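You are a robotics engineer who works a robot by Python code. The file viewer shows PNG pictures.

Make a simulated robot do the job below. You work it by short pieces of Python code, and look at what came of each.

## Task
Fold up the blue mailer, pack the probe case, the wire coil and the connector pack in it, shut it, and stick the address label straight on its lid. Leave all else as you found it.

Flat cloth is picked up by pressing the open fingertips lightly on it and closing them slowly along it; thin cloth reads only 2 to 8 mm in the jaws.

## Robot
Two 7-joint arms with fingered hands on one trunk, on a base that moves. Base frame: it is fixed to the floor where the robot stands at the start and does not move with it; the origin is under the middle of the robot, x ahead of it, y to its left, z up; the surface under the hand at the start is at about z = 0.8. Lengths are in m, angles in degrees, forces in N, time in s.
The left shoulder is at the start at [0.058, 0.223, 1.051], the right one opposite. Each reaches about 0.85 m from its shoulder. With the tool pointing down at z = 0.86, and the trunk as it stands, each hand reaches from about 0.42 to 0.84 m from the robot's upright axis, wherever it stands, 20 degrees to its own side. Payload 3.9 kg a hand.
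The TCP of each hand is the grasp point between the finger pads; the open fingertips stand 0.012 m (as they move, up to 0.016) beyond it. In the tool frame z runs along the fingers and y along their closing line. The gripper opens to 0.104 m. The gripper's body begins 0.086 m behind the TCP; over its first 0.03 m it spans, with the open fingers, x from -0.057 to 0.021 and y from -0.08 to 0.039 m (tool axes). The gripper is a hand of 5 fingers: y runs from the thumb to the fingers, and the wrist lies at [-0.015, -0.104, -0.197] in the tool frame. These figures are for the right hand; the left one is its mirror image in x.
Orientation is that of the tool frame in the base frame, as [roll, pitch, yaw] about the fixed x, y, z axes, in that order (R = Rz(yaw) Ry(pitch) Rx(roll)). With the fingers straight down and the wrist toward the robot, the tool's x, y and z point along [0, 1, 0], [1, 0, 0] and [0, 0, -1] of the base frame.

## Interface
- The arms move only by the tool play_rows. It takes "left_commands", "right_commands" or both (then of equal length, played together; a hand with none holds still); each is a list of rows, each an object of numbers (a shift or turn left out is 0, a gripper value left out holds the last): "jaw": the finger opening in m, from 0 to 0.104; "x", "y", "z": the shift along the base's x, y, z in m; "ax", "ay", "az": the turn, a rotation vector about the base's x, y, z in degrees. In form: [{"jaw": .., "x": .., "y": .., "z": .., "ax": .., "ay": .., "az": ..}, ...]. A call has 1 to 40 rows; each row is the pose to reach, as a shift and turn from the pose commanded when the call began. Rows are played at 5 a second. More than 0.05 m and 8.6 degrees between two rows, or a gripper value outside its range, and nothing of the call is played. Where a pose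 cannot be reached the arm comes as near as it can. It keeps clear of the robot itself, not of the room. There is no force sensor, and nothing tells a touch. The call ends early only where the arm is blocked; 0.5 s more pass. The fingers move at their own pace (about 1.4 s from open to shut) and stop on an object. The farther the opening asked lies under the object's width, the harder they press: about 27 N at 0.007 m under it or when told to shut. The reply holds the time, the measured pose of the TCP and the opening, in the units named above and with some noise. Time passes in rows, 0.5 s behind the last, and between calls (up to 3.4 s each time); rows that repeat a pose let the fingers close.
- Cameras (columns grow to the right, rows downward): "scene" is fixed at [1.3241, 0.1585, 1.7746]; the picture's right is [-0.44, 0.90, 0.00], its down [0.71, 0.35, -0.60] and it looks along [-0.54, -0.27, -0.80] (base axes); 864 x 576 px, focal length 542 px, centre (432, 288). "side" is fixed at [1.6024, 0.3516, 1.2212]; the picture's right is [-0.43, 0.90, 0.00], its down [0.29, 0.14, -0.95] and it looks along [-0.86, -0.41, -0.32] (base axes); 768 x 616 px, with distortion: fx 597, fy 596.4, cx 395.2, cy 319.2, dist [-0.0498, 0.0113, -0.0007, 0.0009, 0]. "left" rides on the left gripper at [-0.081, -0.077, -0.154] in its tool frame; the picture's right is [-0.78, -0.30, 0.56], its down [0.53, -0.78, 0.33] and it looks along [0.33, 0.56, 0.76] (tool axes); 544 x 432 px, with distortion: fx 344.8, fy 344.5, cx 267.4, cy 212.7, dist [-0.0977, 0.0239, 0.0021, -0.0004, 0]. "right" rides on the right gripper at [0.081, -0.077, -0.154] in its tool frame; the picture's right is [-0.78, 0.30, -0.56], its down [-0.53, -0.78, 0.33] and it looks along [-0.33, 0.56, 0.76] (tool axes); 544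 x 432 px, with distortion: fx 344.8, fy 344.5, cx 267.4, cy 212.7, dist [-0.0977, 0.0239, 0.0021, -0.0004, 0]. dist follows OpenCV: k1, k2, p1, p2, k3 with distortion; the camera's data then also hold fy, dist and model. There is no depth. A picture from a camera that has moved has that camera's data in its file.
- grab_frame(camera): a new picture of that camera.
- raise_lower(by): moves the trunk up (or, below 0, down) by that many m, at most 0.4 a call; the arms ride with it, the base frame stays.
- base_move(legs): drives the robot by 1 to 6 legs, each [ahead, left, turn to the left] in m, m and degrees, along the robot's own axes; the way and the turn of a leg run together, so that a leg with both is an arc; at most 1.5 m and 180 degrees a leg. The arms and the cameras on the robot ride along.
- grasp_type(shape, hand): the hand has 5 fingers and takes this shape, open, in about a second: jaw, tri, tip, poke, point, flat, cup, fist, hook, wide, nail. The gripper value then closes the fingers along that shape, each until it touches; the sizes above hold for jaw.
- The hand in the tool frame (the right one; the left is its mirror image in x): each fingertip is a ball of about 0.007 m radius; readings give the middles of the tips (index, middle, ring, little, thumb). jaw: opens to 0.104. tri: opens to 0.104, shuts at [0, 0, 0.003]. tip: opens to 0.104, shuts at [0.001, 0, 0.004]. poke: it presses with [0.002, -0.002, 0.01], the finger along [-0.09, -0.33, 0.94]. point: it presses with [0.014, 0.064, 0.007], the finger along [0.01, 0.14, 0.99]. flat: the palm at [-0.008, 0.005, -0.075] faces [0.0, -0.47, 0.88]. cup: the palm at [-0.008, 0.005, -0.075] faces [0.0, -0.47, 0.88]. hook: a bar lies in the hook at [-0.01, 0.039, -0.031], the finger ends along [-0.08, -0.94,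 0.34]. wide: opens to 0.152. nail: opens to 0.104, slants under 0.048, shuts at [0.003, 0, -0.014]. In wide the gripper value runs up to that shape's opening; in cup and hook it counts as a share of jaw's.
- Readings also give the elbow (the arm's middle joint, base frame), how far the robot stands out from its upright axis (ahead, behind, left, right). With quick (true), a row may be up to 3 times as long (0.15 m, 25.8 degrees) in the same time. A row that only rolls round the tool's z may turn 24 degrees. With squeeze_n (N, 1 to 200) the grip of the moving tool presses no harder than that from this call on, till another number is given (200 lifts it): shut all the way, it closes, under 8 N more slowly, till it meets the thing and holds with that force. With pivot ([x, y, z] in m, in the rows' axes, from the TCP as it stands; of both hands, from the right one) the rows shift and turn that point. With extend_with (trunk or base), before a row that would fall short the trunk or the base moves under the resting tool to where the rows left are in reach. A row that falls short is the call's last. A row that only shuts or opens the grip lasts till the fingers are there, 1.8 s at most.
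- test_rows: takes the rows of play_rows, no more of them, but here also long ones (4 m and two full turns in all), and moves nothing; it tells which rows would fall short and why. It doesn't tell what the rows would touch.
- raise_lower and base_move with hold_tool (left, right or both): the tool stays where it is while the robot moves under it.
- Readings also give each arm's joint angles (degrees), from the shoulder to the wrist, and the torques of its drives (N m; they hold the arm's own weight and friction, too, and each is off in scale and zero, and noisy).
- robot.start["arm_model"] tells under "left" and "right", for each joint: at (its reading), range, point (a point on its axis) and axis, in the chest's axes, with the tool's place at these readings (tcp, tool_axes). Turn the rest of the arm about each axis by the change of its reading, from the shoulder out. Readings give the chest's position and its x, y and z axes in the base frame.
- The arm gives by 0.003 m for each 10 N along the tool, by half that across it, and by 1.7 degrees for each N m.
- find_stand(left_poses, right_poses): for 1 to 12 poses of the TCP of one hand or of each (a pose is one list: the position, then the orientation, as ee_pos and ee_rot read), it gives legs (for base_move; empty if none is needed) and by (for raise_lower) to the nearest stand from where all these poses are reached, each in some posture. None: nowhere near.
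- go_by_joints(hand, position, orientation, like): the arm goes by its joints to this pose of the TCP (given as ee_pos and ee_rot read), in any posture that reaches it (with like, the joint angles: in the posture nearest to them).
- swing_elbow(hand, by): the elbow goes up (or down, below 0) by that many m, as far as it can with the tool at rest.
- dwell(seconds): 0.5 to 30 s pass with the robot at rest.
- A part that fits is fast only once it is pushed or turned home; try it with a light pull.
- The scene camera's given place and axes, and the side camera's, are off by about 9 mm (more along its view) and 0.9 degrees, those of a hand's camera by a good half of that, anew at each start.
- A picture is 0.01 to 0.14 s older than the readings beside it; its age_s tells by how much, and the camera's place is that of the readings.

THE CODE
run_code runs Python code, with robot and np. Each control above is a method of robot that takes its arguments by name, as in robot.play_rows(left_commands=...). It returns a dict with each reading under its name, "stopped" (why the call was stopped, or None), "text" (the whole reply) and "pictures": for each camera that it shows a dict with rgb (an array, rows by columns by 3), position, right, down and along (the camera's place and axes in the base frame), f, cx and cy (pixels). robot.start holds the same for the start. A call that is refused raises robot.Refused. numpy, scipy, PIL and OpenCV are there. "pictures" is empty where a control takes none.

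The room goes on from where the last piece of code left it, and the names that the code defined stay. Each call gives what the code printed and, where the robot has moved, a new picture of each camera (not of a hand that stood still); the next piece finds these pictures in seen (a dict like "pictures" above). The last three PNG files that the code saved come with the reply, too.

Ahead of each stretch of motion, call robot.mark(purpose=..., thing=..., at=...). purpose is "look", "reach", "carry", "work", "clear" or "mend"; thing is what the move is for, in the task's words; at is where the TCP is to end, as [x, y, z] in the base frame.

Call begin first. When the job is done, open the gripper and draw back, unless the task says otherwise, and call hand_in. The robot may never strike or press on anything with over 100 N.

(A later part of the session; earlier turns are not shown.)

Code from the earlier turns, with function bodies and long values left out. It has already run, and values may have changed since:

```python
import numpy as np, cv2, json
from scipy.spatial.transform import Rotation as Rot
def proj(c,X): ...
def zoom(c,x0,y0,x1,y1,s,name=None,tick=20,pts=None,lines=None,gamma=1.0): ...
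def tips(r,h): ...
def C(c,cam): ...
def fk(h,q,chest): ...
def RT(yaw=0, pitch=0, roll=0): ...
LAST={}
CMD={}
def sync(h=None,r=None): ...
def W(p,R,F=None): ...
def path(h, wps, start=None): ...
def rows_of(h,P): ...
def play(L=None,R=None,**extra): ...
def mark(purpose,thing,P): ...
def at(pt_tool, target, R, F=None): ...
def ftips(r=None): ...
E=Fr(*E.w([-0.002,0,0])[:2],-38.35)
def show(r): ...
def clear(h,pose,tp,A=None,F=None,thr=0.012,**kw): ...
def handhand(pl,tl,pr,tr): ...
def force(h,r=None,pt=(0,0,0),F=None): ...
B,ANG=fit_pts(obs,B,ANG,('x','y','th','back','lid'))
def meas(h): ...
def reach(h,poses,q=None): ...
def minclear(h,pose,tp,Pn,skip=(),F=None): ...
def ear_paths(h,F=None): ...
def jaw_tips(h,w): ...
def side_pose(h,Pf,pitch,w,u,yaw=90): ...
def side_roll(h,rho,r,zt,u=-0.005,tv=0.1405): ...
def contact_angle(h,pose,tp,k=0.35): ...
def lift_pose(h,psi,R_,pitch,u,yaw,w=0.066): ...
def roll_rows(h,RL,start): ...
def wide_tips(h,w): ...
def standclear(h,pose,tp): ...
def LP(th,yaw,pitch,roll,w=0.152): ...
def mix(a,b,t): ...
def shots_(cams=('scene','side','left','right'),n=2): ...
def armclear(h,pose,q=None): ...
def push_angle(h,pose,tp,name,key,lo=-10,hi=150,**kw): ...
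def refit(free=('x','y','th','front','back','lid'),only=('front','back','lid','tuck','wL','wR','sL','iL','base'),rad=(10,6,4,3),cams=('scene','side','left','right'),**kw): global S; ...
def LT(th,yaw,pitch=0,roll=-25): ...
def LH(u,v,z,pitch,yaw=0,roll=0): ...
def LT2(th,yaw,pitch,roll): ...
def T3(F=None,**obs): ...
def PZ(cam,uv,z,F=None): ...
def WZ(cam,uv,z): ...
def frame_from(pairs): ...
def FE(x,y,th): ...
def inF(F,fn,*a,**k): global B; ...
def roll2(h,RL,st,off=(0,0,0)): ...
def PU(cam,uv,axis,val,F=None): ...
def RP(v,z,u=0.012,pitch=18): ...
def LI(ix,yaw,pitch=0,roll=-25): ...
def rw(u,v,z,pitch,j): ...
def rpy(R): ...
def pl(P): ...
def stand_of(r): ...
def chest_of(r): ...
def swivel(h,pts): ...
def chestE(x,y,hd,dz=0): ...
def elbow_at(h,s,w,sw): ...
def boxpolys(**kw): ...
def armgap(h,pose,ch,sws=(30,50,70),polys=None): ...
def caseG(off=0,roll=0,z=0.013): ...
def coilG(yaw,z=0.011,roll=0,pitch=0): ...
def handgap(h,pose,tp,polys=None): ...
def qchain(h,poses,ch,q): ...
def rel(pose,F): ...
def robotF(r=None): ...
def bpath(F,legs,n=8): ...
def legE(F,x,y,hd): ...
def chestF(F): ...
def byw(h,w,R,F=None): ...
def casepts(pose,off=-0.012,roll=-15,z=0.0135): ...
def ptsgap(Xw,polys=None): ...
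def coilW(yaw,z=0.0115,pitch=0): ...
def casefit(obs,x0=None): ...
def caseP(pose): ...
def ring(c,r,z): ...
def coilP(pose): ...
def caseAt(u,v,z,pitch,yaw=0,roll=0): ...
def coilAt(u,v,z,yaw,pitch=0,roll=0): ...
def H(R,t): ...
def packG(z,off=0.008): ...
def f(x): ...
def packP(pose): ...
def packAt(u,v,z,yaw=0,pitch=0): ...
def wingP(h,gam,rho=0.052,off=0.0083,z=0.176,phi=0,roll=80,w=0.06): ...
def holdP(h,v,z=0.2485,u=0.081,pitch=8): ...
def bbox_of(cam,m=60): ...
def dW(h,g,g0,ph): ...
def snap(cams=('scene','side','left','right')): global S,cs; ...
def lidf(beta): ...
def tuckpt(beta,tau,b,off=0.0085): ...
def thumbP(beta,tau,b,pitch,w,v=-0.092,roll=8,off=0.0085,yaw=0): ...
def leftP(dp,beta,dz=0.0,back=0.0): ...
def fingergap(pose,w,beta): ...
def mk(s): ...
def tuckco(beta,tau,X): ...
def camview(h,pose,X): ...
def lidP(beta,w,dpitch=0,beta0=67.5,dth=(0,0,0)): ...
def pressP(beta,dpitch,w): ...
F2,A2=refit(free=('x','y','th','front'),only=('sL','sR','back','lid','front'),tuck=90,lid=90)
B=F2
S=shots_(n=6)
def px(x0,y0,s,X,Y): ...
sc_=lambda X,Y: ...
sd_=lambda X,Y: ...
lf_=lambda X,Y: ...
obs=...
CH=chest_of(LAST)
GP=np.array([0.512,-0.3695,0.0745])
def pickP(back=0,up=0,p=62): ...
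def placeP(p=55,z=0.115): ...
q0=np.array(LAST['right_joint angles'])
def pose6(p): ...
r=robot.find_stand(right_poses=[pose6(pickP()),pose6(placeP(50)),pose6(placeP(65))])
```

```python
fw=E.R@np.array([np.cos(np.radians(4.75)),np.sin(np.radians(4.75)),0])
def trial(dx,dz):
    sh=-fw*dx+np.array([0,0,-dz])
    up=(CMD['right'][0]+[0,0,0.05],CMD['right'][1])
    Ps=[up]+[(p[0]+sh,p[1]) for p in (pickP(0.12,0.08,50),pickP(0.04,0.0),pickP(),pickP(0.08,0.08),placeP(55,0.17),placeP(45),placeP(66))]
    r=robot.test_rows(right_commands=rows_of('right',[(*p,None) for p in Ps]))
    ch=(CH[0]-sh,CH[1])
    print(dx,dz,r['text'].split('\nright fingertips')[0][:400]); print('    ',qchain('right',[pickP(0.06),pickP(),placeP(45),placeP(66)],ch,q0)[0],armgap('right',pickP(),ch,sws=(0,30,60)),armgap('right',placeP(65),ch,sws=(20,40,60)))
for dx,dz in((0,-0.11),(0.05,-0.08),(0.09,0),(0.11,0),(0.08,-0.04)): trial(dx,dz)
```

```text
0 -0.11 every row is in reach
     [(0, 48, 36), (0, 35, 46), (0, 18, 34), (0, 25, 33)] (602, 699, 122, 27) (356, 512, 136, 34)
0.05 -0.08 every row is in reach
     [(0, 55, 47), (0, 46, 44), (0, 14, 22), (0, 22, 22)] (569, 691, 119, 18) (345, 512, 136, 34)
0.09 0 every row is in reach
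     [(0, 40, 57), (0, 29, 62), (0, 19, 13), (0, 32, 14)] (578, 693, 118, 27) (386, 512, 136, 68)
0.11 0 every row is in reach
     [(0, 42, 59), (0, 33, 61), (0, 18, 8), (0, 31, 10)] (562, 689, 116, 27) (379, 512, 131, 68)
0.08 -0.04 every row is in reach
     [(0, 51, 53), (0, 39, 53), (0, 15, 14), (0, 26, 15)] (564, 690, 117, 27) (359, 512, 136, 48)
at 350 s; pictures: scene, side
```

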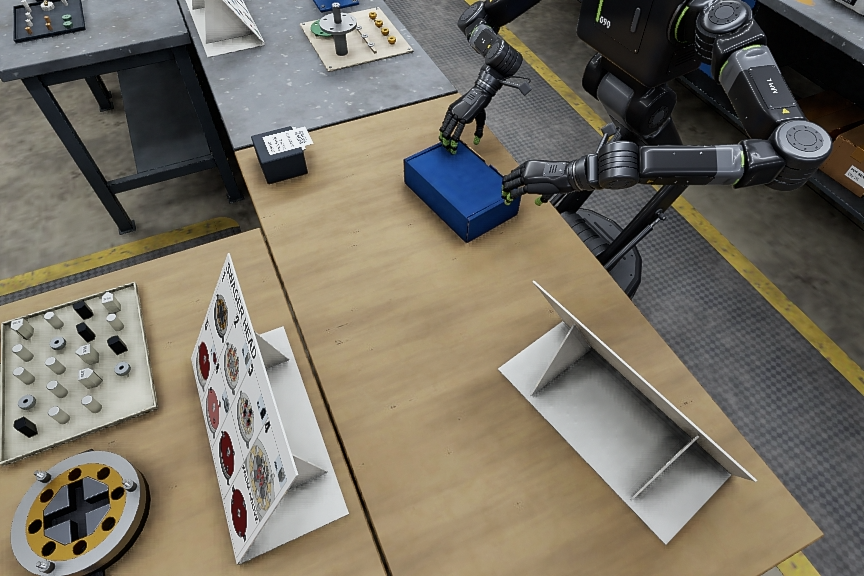

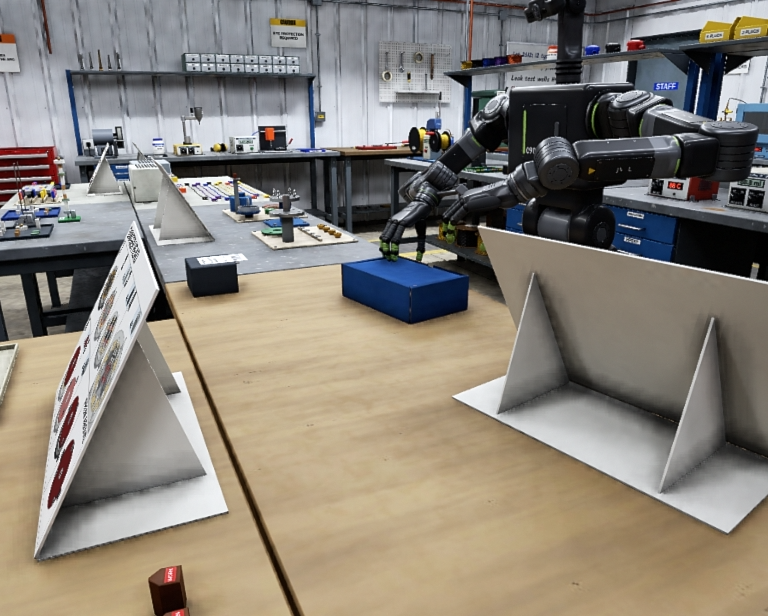

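```python
sync(); c0=CMD['right']
pre=pickP(0.065,0.022,60); pre0=(pre[0]-fw*0.09,pre[1])
wr=[((c0[0]+[0,0,0.012],c0[1]),None,0.012),((c0[0]+np.array([0,0,0.05])+E.R@[0.015,-0.02,0],c0[1]),None,0.022),
    (W([0.265,-0.29,0.145],RT(4,28,2),E),0.04,0.042),(pre0,None,0.03)]
PR=path('right',wr); print(len(PR))
qr,_=qchain('right',[p[:2] for p in PR],CH,q0)
for p,k in zip(PR,qr): print(np.round(E.l(p[0])*1000),k,clear('right',p,jaw_tips('right',0.06),thr=0.03),armgap('right',p,CH,sws=(10,30,60)))
r=robot.test_rows(right_commands=rows_of('right',PR)); print(r['text'][:60])
lp=(CMD['left'][0]+fw*0.09,CMD['left'][1]); print(handgap('left',lp,jaw_tips('left',0.05)),clear('left',lp,jaw_tips('left',0.05),thr=0.1))
```

```text
13
[ 148. -155.   95.] (0, 21, 59) front:thT:21 lid:midT:11 tuck:thT:29 efR:ringT:23 sR:ringT:23 rimR:ringT:19 iR:ringT:19 wR:ringT:17 (345, 609, 181, 126)
[ 153. -161.  108.] (0, 20, 61) front:thT:24 lid:midT:23 sR:ringT:29 rimR:ringT:27 iR:ringT:27 wR:ringT:27 (342, 617, 190, 124)
[ 158. -168.  121.] (0, 20, 64)  (340, 625, 197, 121)
[ 163. -175.  133.] (0, 20, 67)  (338, 633, 203, 120)
[ 188. -203.  136.] (0, 20, 70)  (343, 650, 199, 126)
[ 214. -232.  139.] (0, 22, 72)  (351, 667, 195, 132)
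[ 239. -261.  142.] (0, 25, 73)  (363, 683, 189, 135)
[ 265. -290.  145.] (0, 28, 74)  (379, 698, 185, 135)
[ 283. -307.  136.] (0, 32, 74)  (396, 704, 168, 128)
[ 301. -325.  126.] (0, 37, 73)  (417, 709, 153, 115)
[ 319. -342.  117.] (0, 44, 70)  (444, 713, 143, 98)
[ 337. -360.  107.] (0, 52, 65)  (474, 719, 138, 79)
[ 355. -377.   98.] (0, 52, 58)  (508, 726, 141, 56)
every row is in reach
right fingertips at the last pose, as 
['wrist:148', 'ixT:115'] 
at 350 s; pictures: scene, side
```

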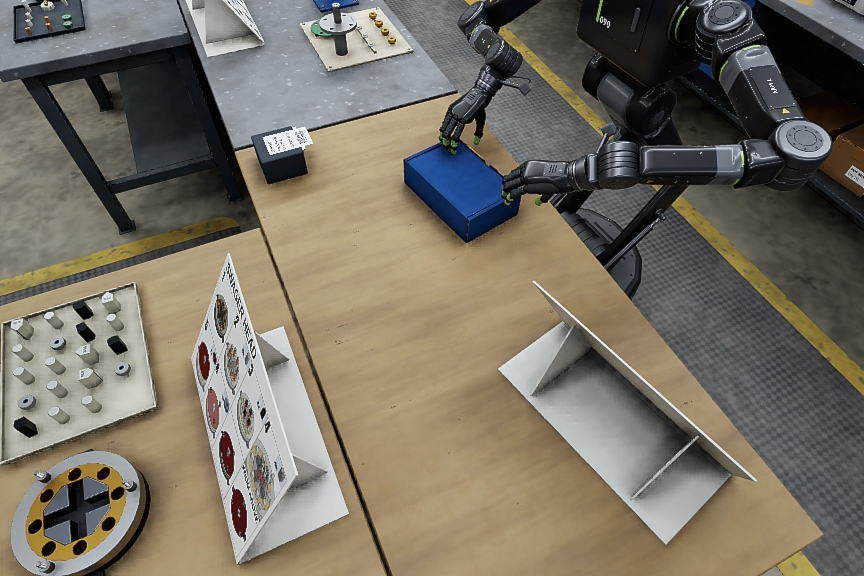

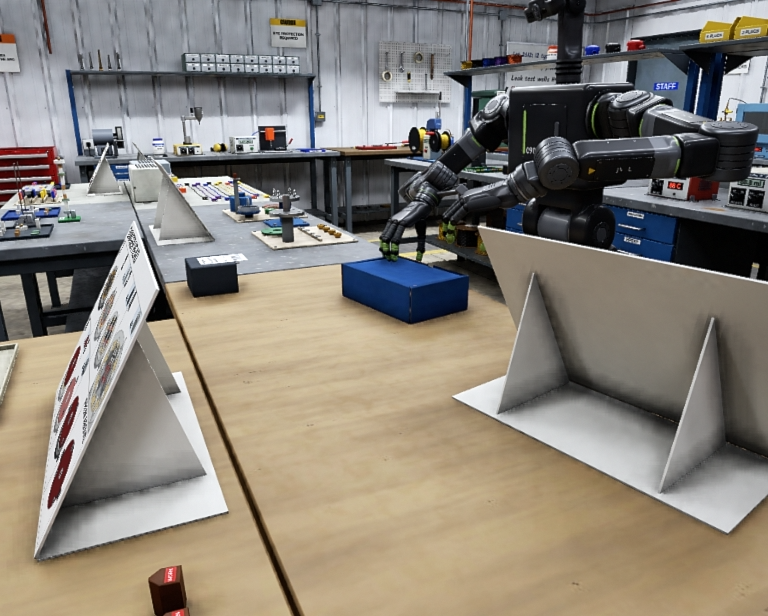

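```python
mark('clear','shut mailer: lift the fingers off the lid',PR[:4])
mark('reach','address label on its dispenser',PR)
r=play(None,PR)
S=shots_(n=3); cs={k:C(S[k],k) for k in S}
zoom(S['side'],320,230,500,340,6,'a.png',gamma=0.7)
zoom(S['left'],260,0,544,340,3,'c.png',gamma=0.7)
```

```text
t 353.6 stopped None
  left B [  3.1 217.  184.4] rot [163.8, 10.3, 10.0] w 0.048 wide q [66.6, 69.3, -71.2, 103.4, 108.3, -37.7, -23.3] tq [11.61, 4.58, 9.24, 0.6, 0.39, 0.71, -0.25]
  right B [  82.1 -339.5   94.6] rot [120.5, 0.3, 51.3] w 0.0398 jaw q [19.0, 33.9, -29.0, 83.7, -79.0, -27.8, 115.8] tq [9.77, 8.79, 5.27, 6.83, -0.37, -0.6, 0.02]
    right off cmd (B, mm) [ 0.   1.  -3.4] deg 0.7
at 354 s; pictures: scene, right, side, a.png, c.png
```

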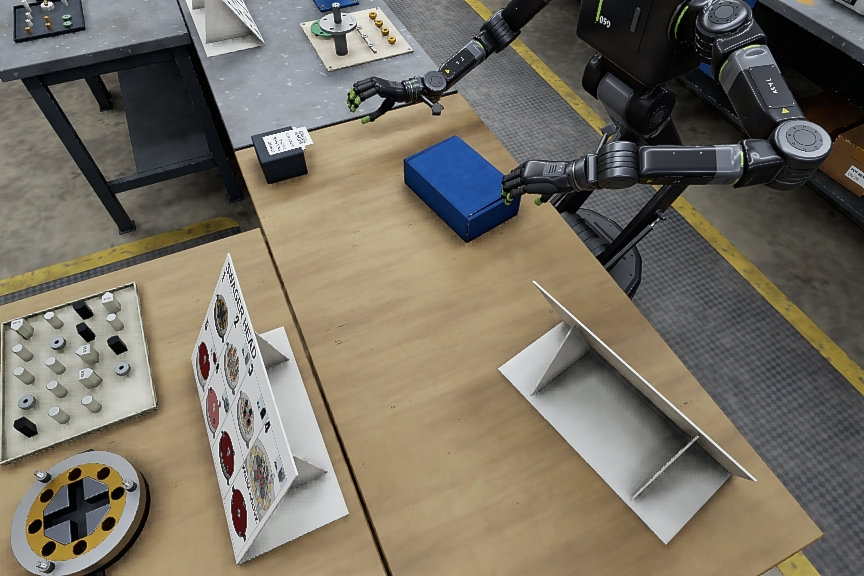

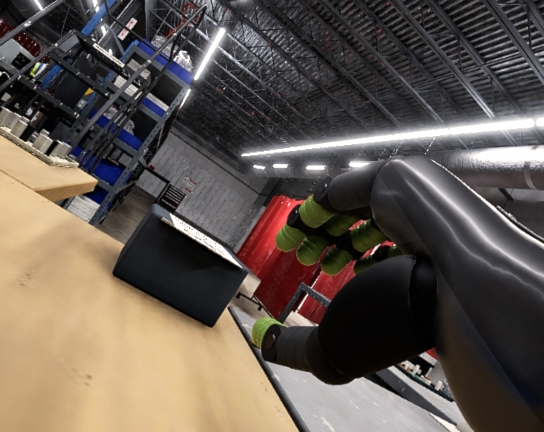

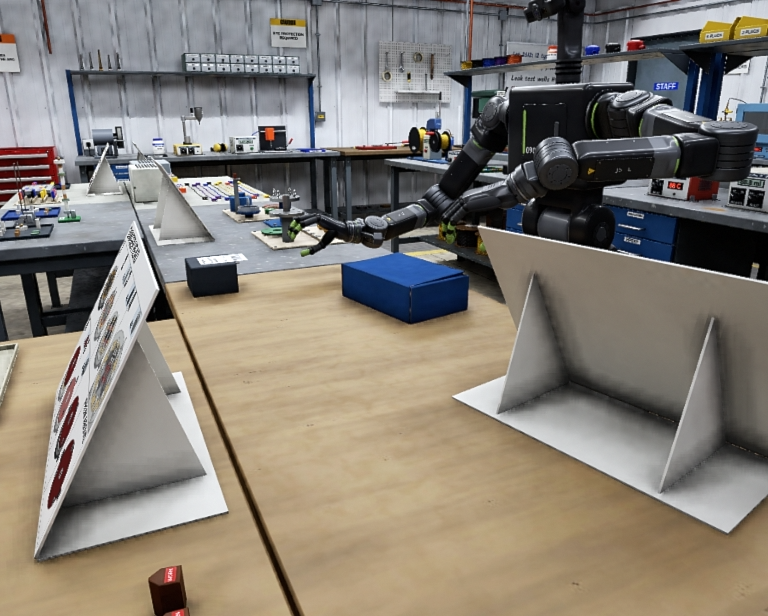

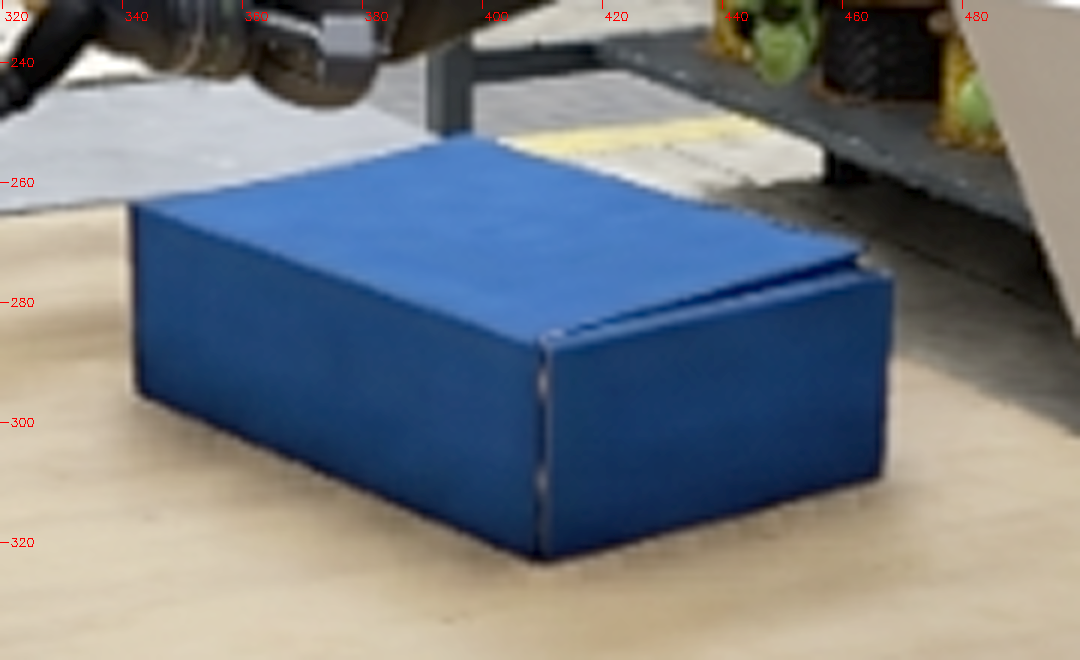

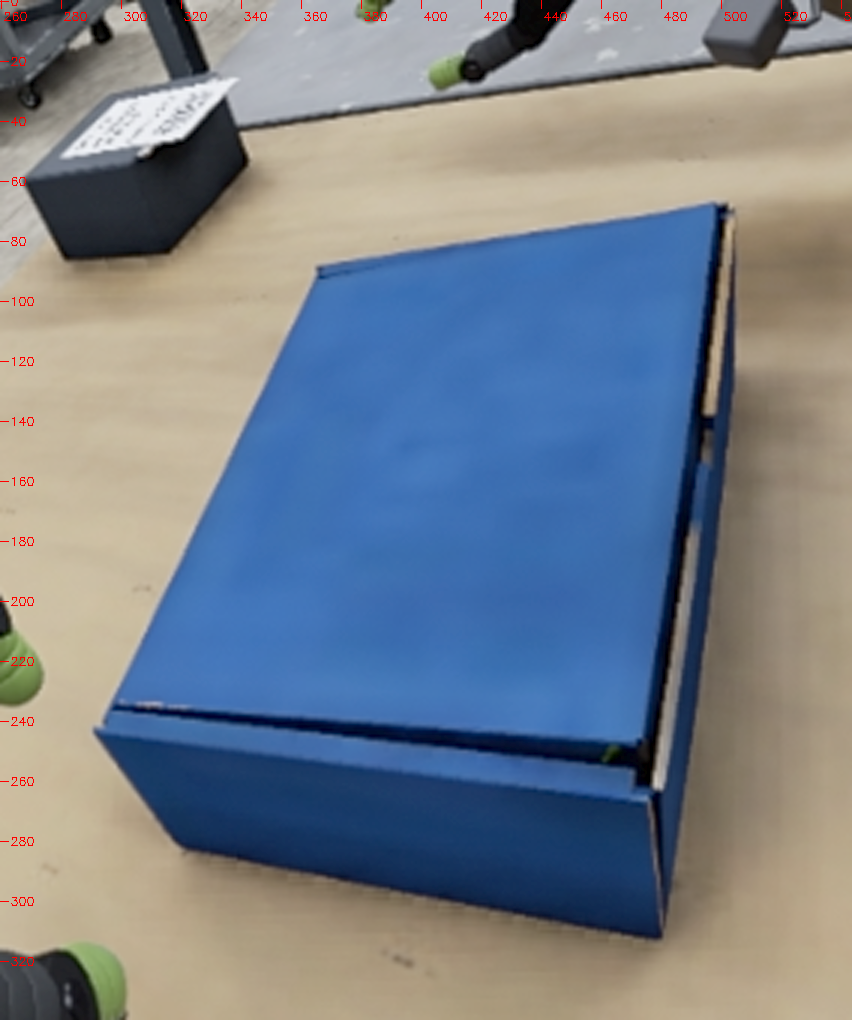

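```python
S=shots_(n=6); cs={k:C(S[k],k) for k in S}
zoom(S['left'],440,225,500,285,16,'a.png',gamma=0.6,tick=5)
zoom(S['side'],430,258,478,290,20,'b.png',gamma=0.7,tick=5)
zoom(S['scene'],395,125,535,250,7,'c.png',gamma=0.7,tick=10)
```

```text
at 354 s; pictures: a.png, b.png, c.png
```

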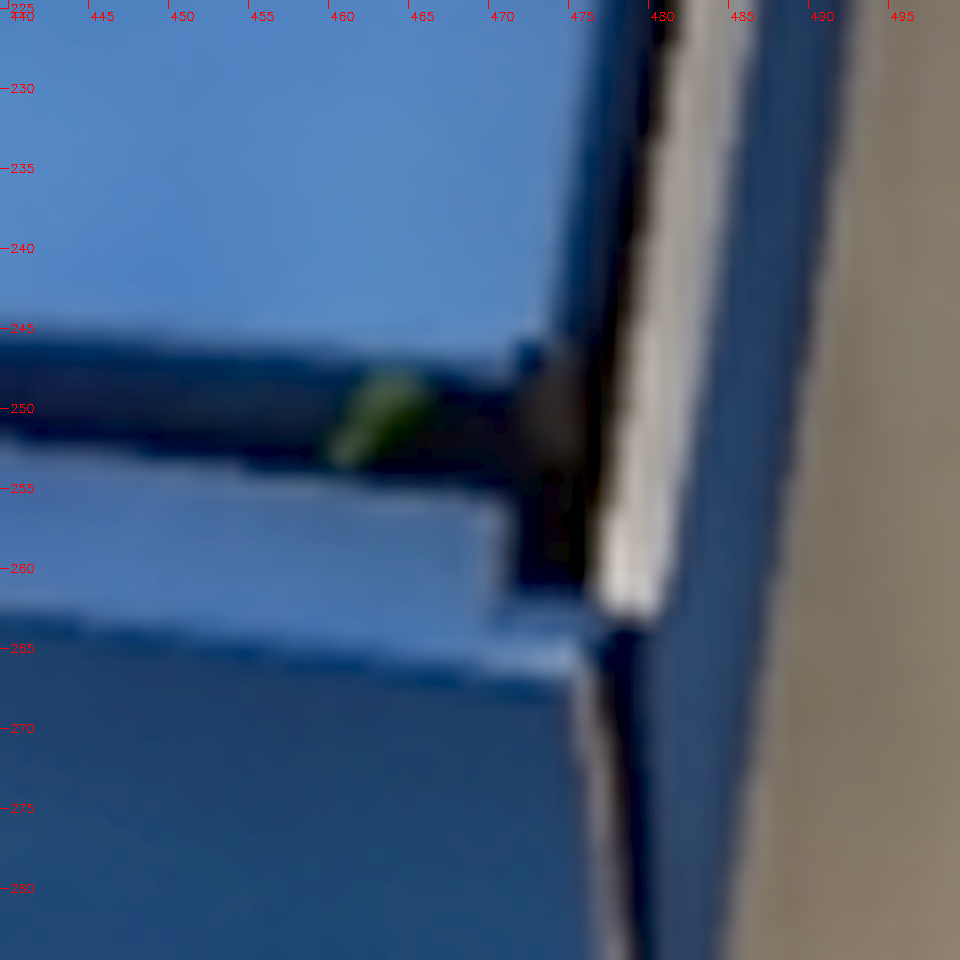

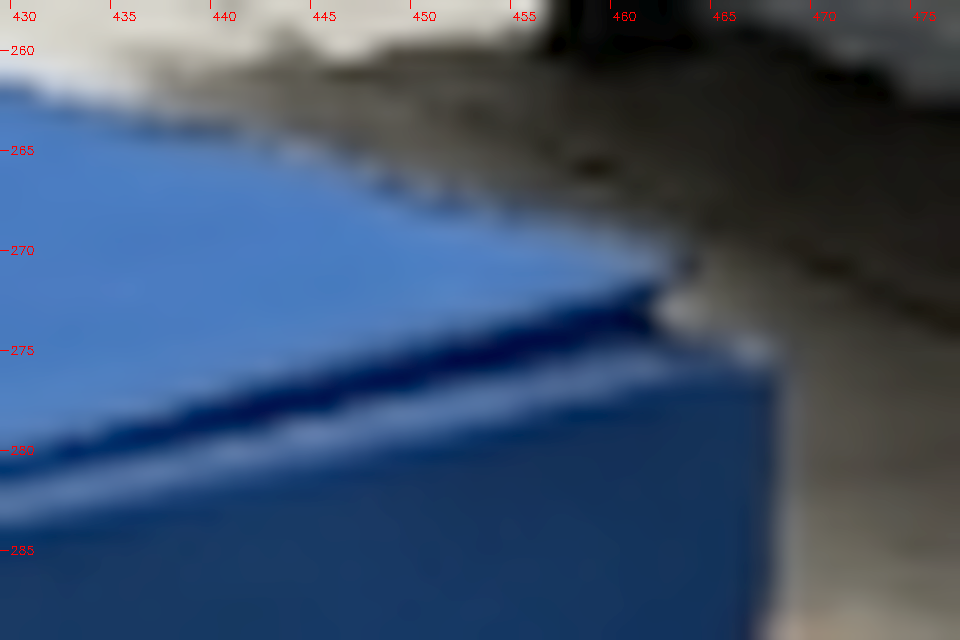

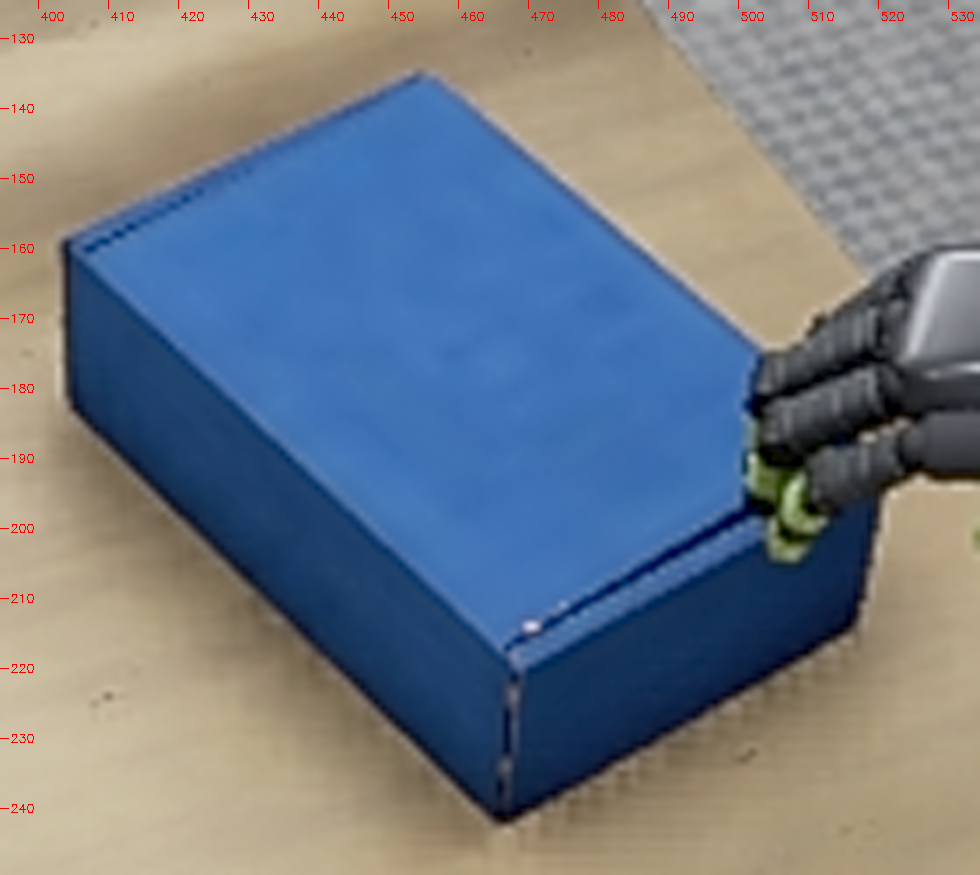

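```python
robot.mark(purpose='reach',thing='address label on its dispenser',at=[float(round(x,4)) for x in pre[0]])
r=robot.base_move(legs=[[0.09,0,0]]); show(r); sync(); CH=chest_of(LAST); RF=robotF()
print('robot E',np.round(E.l(RF.o)*1000),round(RF.th-E.th,2))
S=shots_(n=4); cs={k:C(S[k],k) for k in S}
LABC=np.array([[0.4992,-0.3315,0.0735],[0.4992,-0.4074,0.0735],[0.6146,-0.4074,0.0735],[0.6146,-0.3315,0.0735],[0.4992,-0.3315,0.0735]])
uv=proj(cs['right'],E.w(LABC)); print(np.round(uv,1))
zoom(S['right'],90,170,330,370,4,'a.png',gamma=0.7,pts=uv)
for h in('left','right'): print(h,np.round(E.l(meas(h)[0])*1000,1),np.round(E.l(np.array(LAST[h+'_elbow']))*1000))
```

```text
t 355.4 stopped None
  left B [ 92.2 207.1 183.8] rot [163.9, 10.4, 10.4] w 0.048 wide q [67.1, 64.5, -71.1, 96.3, 109.5, -40.3, -25.3] tq [12.41, 4.58, 9.48, 0.77, 0.43, 0.72, -0.26]
  right B [ 171.  -349.3   93.6] rot [120.4, 0.1, 51.8] w 0.0398 jaw q [23.5, 31.8, -30.8, 76.3, -82.6, -25.9, 120.4] tq [11.41, 6.98, 4.85, 6.26, -0.48, -0.64, 0.1]
robot E [-240. -110.    0.] 5.05
[[196.  256.7]
 [283.7 307.5]
 [243.6 267.4]
 [181.5 229.9]
 [196.  256.7]]
left [257.5 162.  183.8] [-125.  411.  353.]
right [ 443.7 -368.2   93.6] [ -67. -486.  155.]
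at 355 s; pictures: scene, right, left, side, a.png
```

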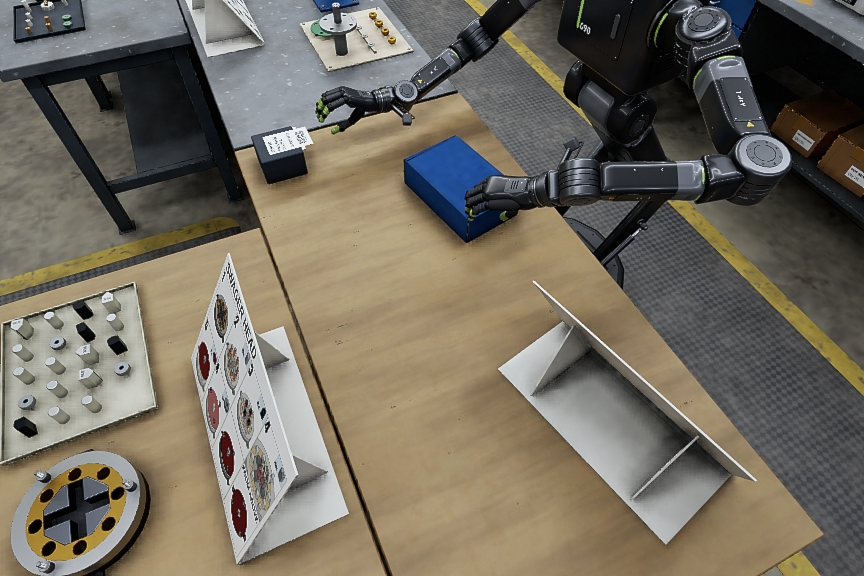

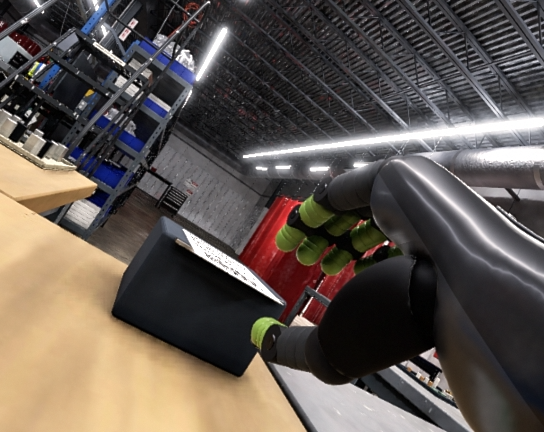

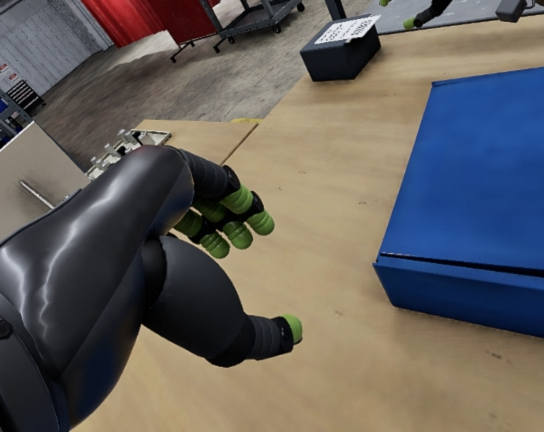

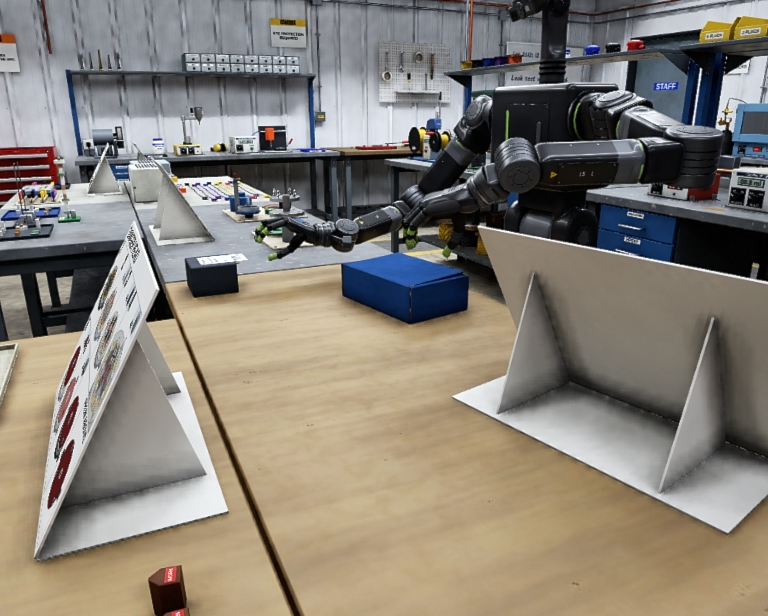

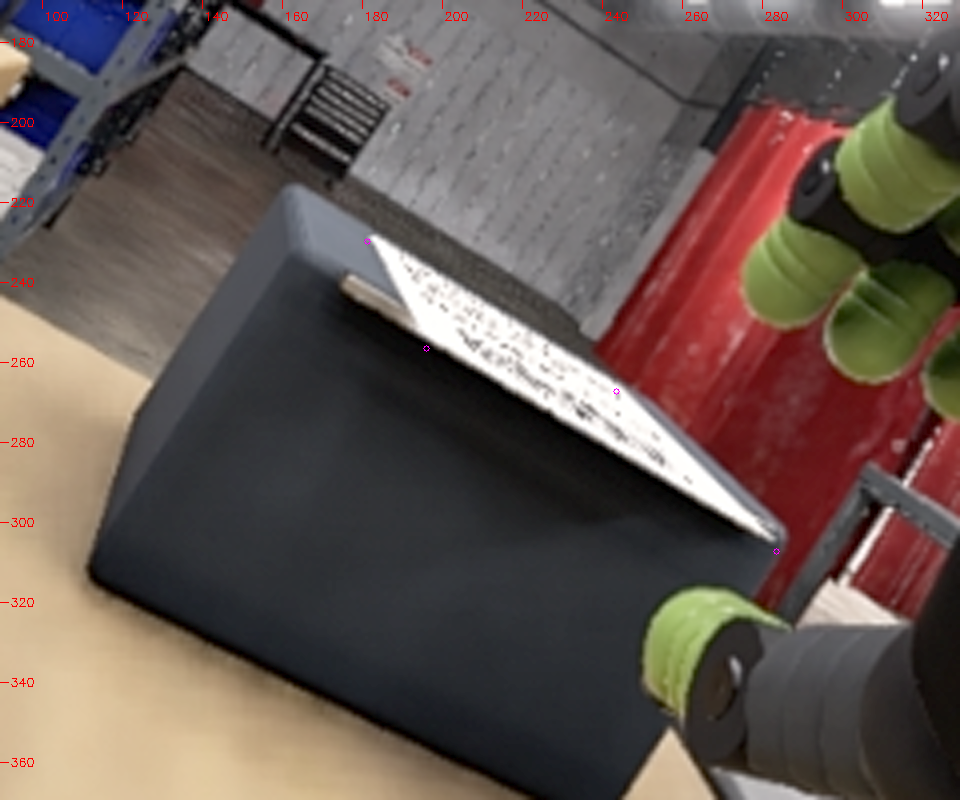

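```python
ANG.update(lid=87.3,tuck=90)
print(PU('right',(194.5,253),0,0.4992,E),PU('right',(283.5,305),0,0.4992,E))
GP=np.array([0.5135,-0.3695,0.0752])
tl0=jaw_tips('left',0.0); print(tl0)
def lpress(u,v,z,yaw=-80,pitch=10,roll=0): return at(tl0[:2].mean(0),[u,v,z],RT(yaw,pitch,roll))
qL=np.array(LAST['left_joint angles'])
KP2=np.vstack([E.w(LABC[:2]),B.w(np.array([[0.059,0.038,0.081],[0.059,-0.038,0.081],[-0.056,0.038,0.081],[-0.056,-0.038,0.081]]))])
for yaw,pitch in((-60,10),(-75,10),(-90,10),(-90,18),(-100,14)):
    p=lpress(-0.056,0.075,0.084,yaw,pitch); p2=lpress(0.045,0.0,0.088,yaw,pitch)
    print(yaw,pitch,qchain('left',[p,p2],CH,qL)[0],armgap('left',p,CH),camview('left',p,KP2).tolist(),handhand(p2,tl0,placeP(50),jaw_tips('right',0)),handhand(p,tl0,placeP(50),jaw_tips('right',0)))
```

```text
[ 499.2 -329.3   75.1] [ 499.2 -406.2   75. ]
[[-0.006  0.007  0.004]
 [ 0.011  0.007  0.004]
 [ 0.027  0.008  0.   ]
 [ 0.042  0.01  -0.012]
 [-0.    -0.008  0.003]]
-60 10 [(0, 18, 83), (0, 42, 78)] (332, 294, 150, 149) [[189.0, 43.0], [209.0, 12.0], [171.0, 228.0], [199.0, 155.0], [280.0, 215.0], [302.0, 123.0]] Lcam-Rpalm:40 Lix-Rix:33
-75 10 [(0, 25, 85), (0, 50, 77)] (363, 272, 151, 137) [[137.0, 99.0], [152.0, 70.0], [154.0, 263.0], [170.0, 190.0], [268.0, 218.0], [269.0, 136.0]] Lpalm-Rmid:54 Lmid-Rix:31
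-90 10 [(0, 32, 82), (0, 55, 72)] (397, 249, 152, 123) [[91.0, 158.0], [103.0, 130.0], [141.0, 301.0], [146.0, 228.0], [256.0, 224.0], [240.0, 155.0]] Lix-Rmid:53 Lmid-Rix:28
-90 18 [(0, 34, 81), (0, 56, 68)] (404, 232, 146, 130) [[118.0, 178.0], [132.0, 152.0], [147.0, 304.0], [159.0, 237.0], [261.0, 228.0], [252.0, 167.0]] Lix-Rmid:54 Lmid-Rix:34
-100 14 [(0, 39, 78), (0, 51, 67)] (425, 228, 148, 118) [[75.0, 209.0], [86.0, 182.0], [137.0, 328.0], [137.0, 260.0], [251.0, 232.0], [228.0, 176.0]] Lix-Rmid:52 Lmid-Rix:30
at 355 s; pictures: none, as the robot has not moved
```

```python
GP=np.array([0.5135,-0.3688,0.0751])
PR=path('right',[(pickP(0.035,0.002),0.03,0.014),(pickP(0.008,0.0),None,0.014),(pickP(),None,0.008)])
PL=path('left',[(lpress(-0.045,0.085,0.125,-75,10),0.0,0.036),(lpress(-0.056,0.075,0.099,-75,10),None,0.016),(lpress(-0.056,0.075,0.080,-75,10),None,0.007)])
print(len(PL),len(PR))
for p in PL: print(np.round(B.l(p[0])*1000),clear('left',p,jaw_tips('left',0.02),thr=0.015),end=' | ')
mark('work','mailer lid: press its front edge home; right hand reaches for the label',PL)
r=play(PL,PR,squeeze_n=12)
ftips(); print(force('left'),force('right'))
print('right tips E',np.round(E.l(tips(LAST,'right'))*1000,1))
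S=shots_(n=3); cs={k:C(S[k],k) for k in S}
zoom(S['right'],130,180,400,400,4,'a.png',gamma=0.7)
zoom(S['side'],170,200,500,340,3,'b.png',gamma=0.7)
```

```text
11 6
[ 69. 188. 174.]  | [ 45. 169. 165.]  | [ 21. 149. 156.]  | [ -2. 130. 146.]  | [-26. 111. 137.]  | [-49.  92. 128.]  | [-55.  87. 115.] lid:thT:13 | [-60.  82. 102.] lid:thT:-0 tuck:thT:6 wL:th:14 | [-60.  82.  95.] front:thT:14 lid:thT:-6 tuck:thT:4 wL:th:10 | [-60.  82.  89.] front:thT:11 lid:ixT:-7 tuck:th:2 wL:th:7 | [-60.  82.  83.] front:th:10 lid:mid:-8 tuck:th:1 rimL:th:12 iL:th:12 wL:th:4 | t 358.8 stopped None
  left B [-61.   82.4  88.1] rot [170.0, 0.0, -12.3] w 0.0 wide q [60.7, 56.2, -82.9, 119.1, 72.8, -35.4, -9.0] tq [8.06, 1.79, 4.38, -0.69, -0.53, 0.17, -0.4]
  right B [ 237.4 -366.3   74.6] rot [117.8, 0.2, 51.9] w 0.0299 jaw q [40.3, 26.0, -45.0, 47.4, -104.6, -31.8, 152.0] tq [13.48, 6.41, 4.68, 5.39, -0.17, -1.13, 0.02]
    left off cmd (B, mm) [-0.6  0.7  5.4] deg 0.2
    right off cmd (B, mm) [ 0.6 -3.2 -1.9] deg 0.4
  left tips B: ix [-68.5  75.7  84.6] mid [-49.3  81.2  86.1] th [-61.7  83.4  86.5] tool ix/th [-0.0089, 0.0039, 0.0042] [-0.0004, -0.0014, 0.0014]
  right tips B: ix [ 253.2 -362.4   92.2] mid [ 248.7 -380.1   92.6] th [ 229.7 -364.7   52.4] tool ix/th [0.0068, 0.0225, 0.0049] [0.0002, -0.0233, 0.0034]
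(array([  4.7,  -7.6, -15.9]), 0.9) (array([-10.1,   1. ,   1.5]), 1.5)
right tips E [[ 526.9 -364.9   92.2]
 [ 525.9 -383.2   92.6]
 [ 523.5 -399.8   94.7]
 [ 512.5 -413.5  102.8]
 [ 504.2 -371.8   52.4]]
at 359 s; pictures: scene, right, left, side, a.png, b.png
```

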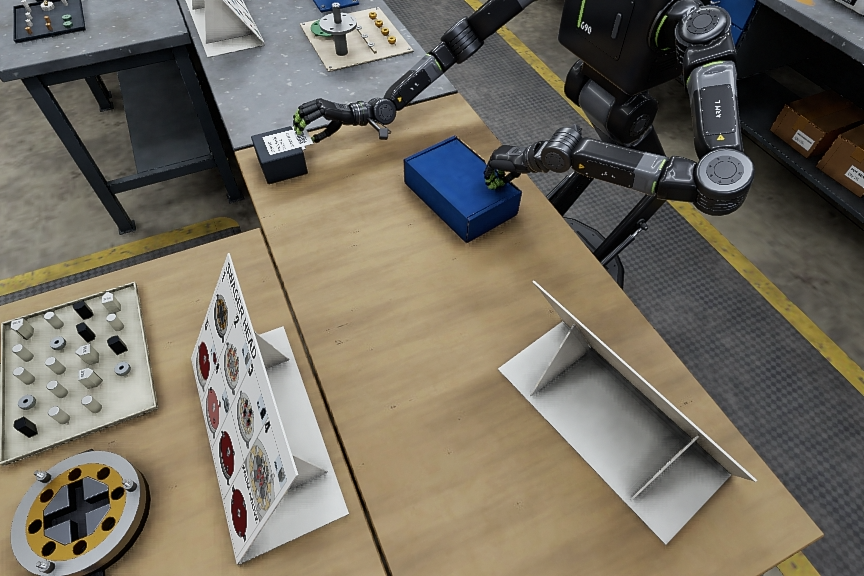

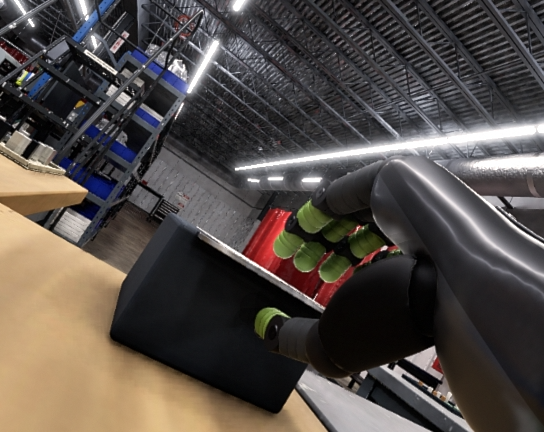

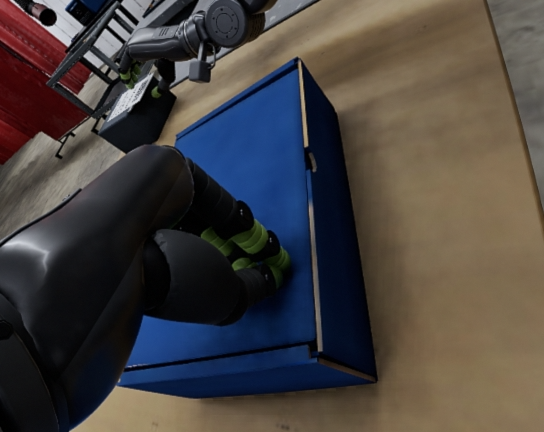

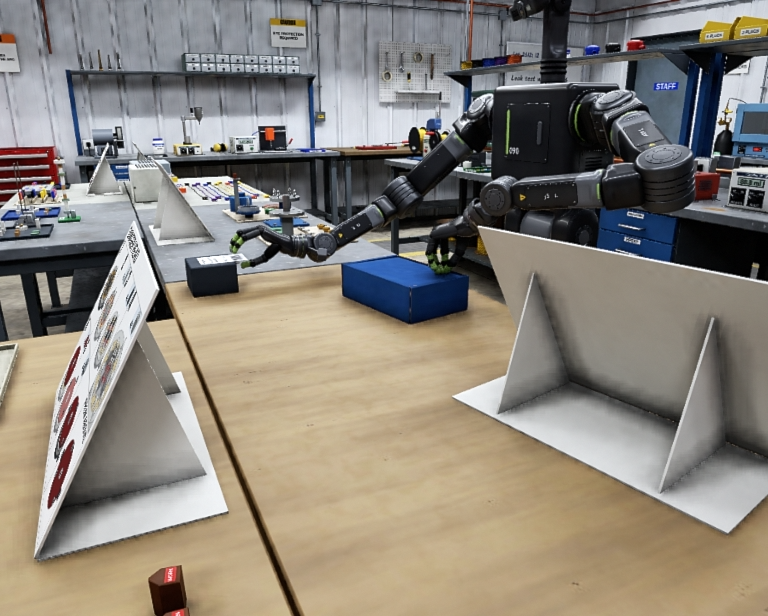

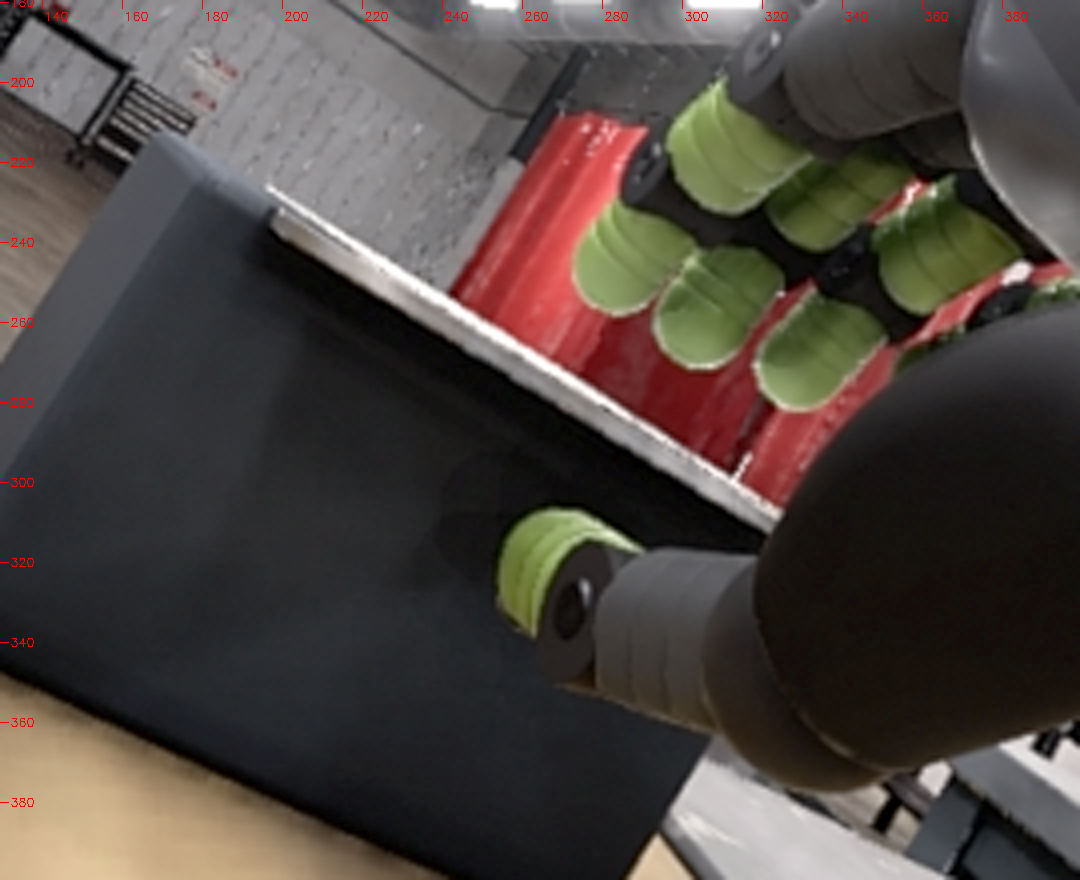

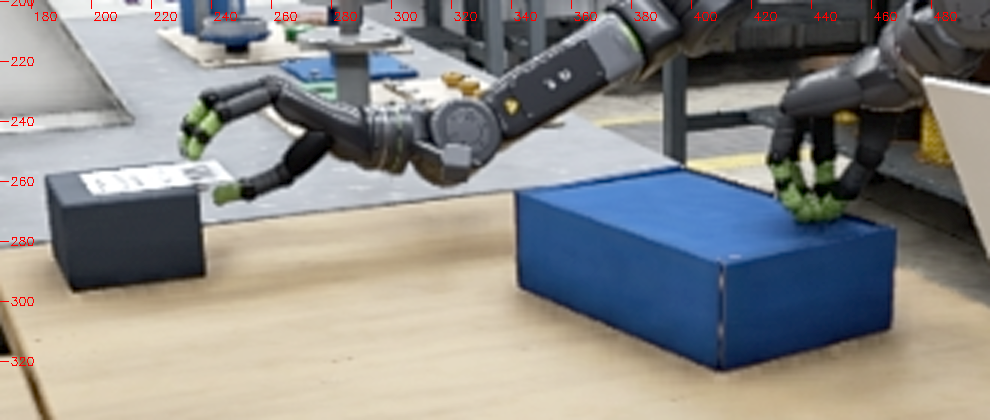

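```python
c0=CMD['right']; p1=(c0[0]+E.R@[0,0.002,0.0023],c0[1])
PR=[(*p1,0.012),(*p1,0.0),(*p1,0.0)]
mark('reach','address label: pinch its free end',PR)
r=play(None,PR,squeeze_n=12)
print('right tips E',np.round(E.l(tips(LAST,'right'))*1000,1),LAST['right_fingertips'])
S=shots_(n=3); cs={k:C(S[k],k) for k in S}
zoom(S['right'],130,180,400,400,4,'a.png',gamma=0.7)
zoom(S['side'],175,215,300,305,8,'b.png',gamma=0.7)
zoom(S['scene'],240,90,350,190,8,'c.png',gamma=0.8)
```

```text
t 360.7 stopped None
  left B [-61.   82.3  88. ] rot [170.0, 0.0, -12.3] w 0.0 wide q [60.7, 56.1, -82.9, 119.0, 72.8, -35.3, -9.1] tq [7.68, 1.89, 4.52, -0.56, -0.45, 0.14, -0.38]
  right B [ 237.4 -362.9   80.9] rot [117.5, 0.3, 52.0] w 0.0 jaw q [40.0, 26.1, -44.3, 48.5, -104.1, -31.6, 150.7] tq [12.5, 6.02, 3.79, 4.02, -0.04, -0.68, 0.12]
    right off cmd (B, mm) [ 0.3 -1.8  2.1] deg 0.7
right tips E [[ 516.8 -363.4   84. ]
 [ 517.2 -380.    83.1]
 [ 513.6 -395.7   82.4]
 [ 502.4 -409.7   88.7]
 [ 511.  -368.6   72.9]] [[0.0051, 0.0052, 0.0033], [-0.0115, 0.0045, 0.004], [-0.0272, 0.0021, 0.0011], [-0.0412, 0.0024, -0.0118], [-0.0001, -0.0073, 0.0033]]
at 361 s; pictures: scene, right, side, a.png, b.png, c.png
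```

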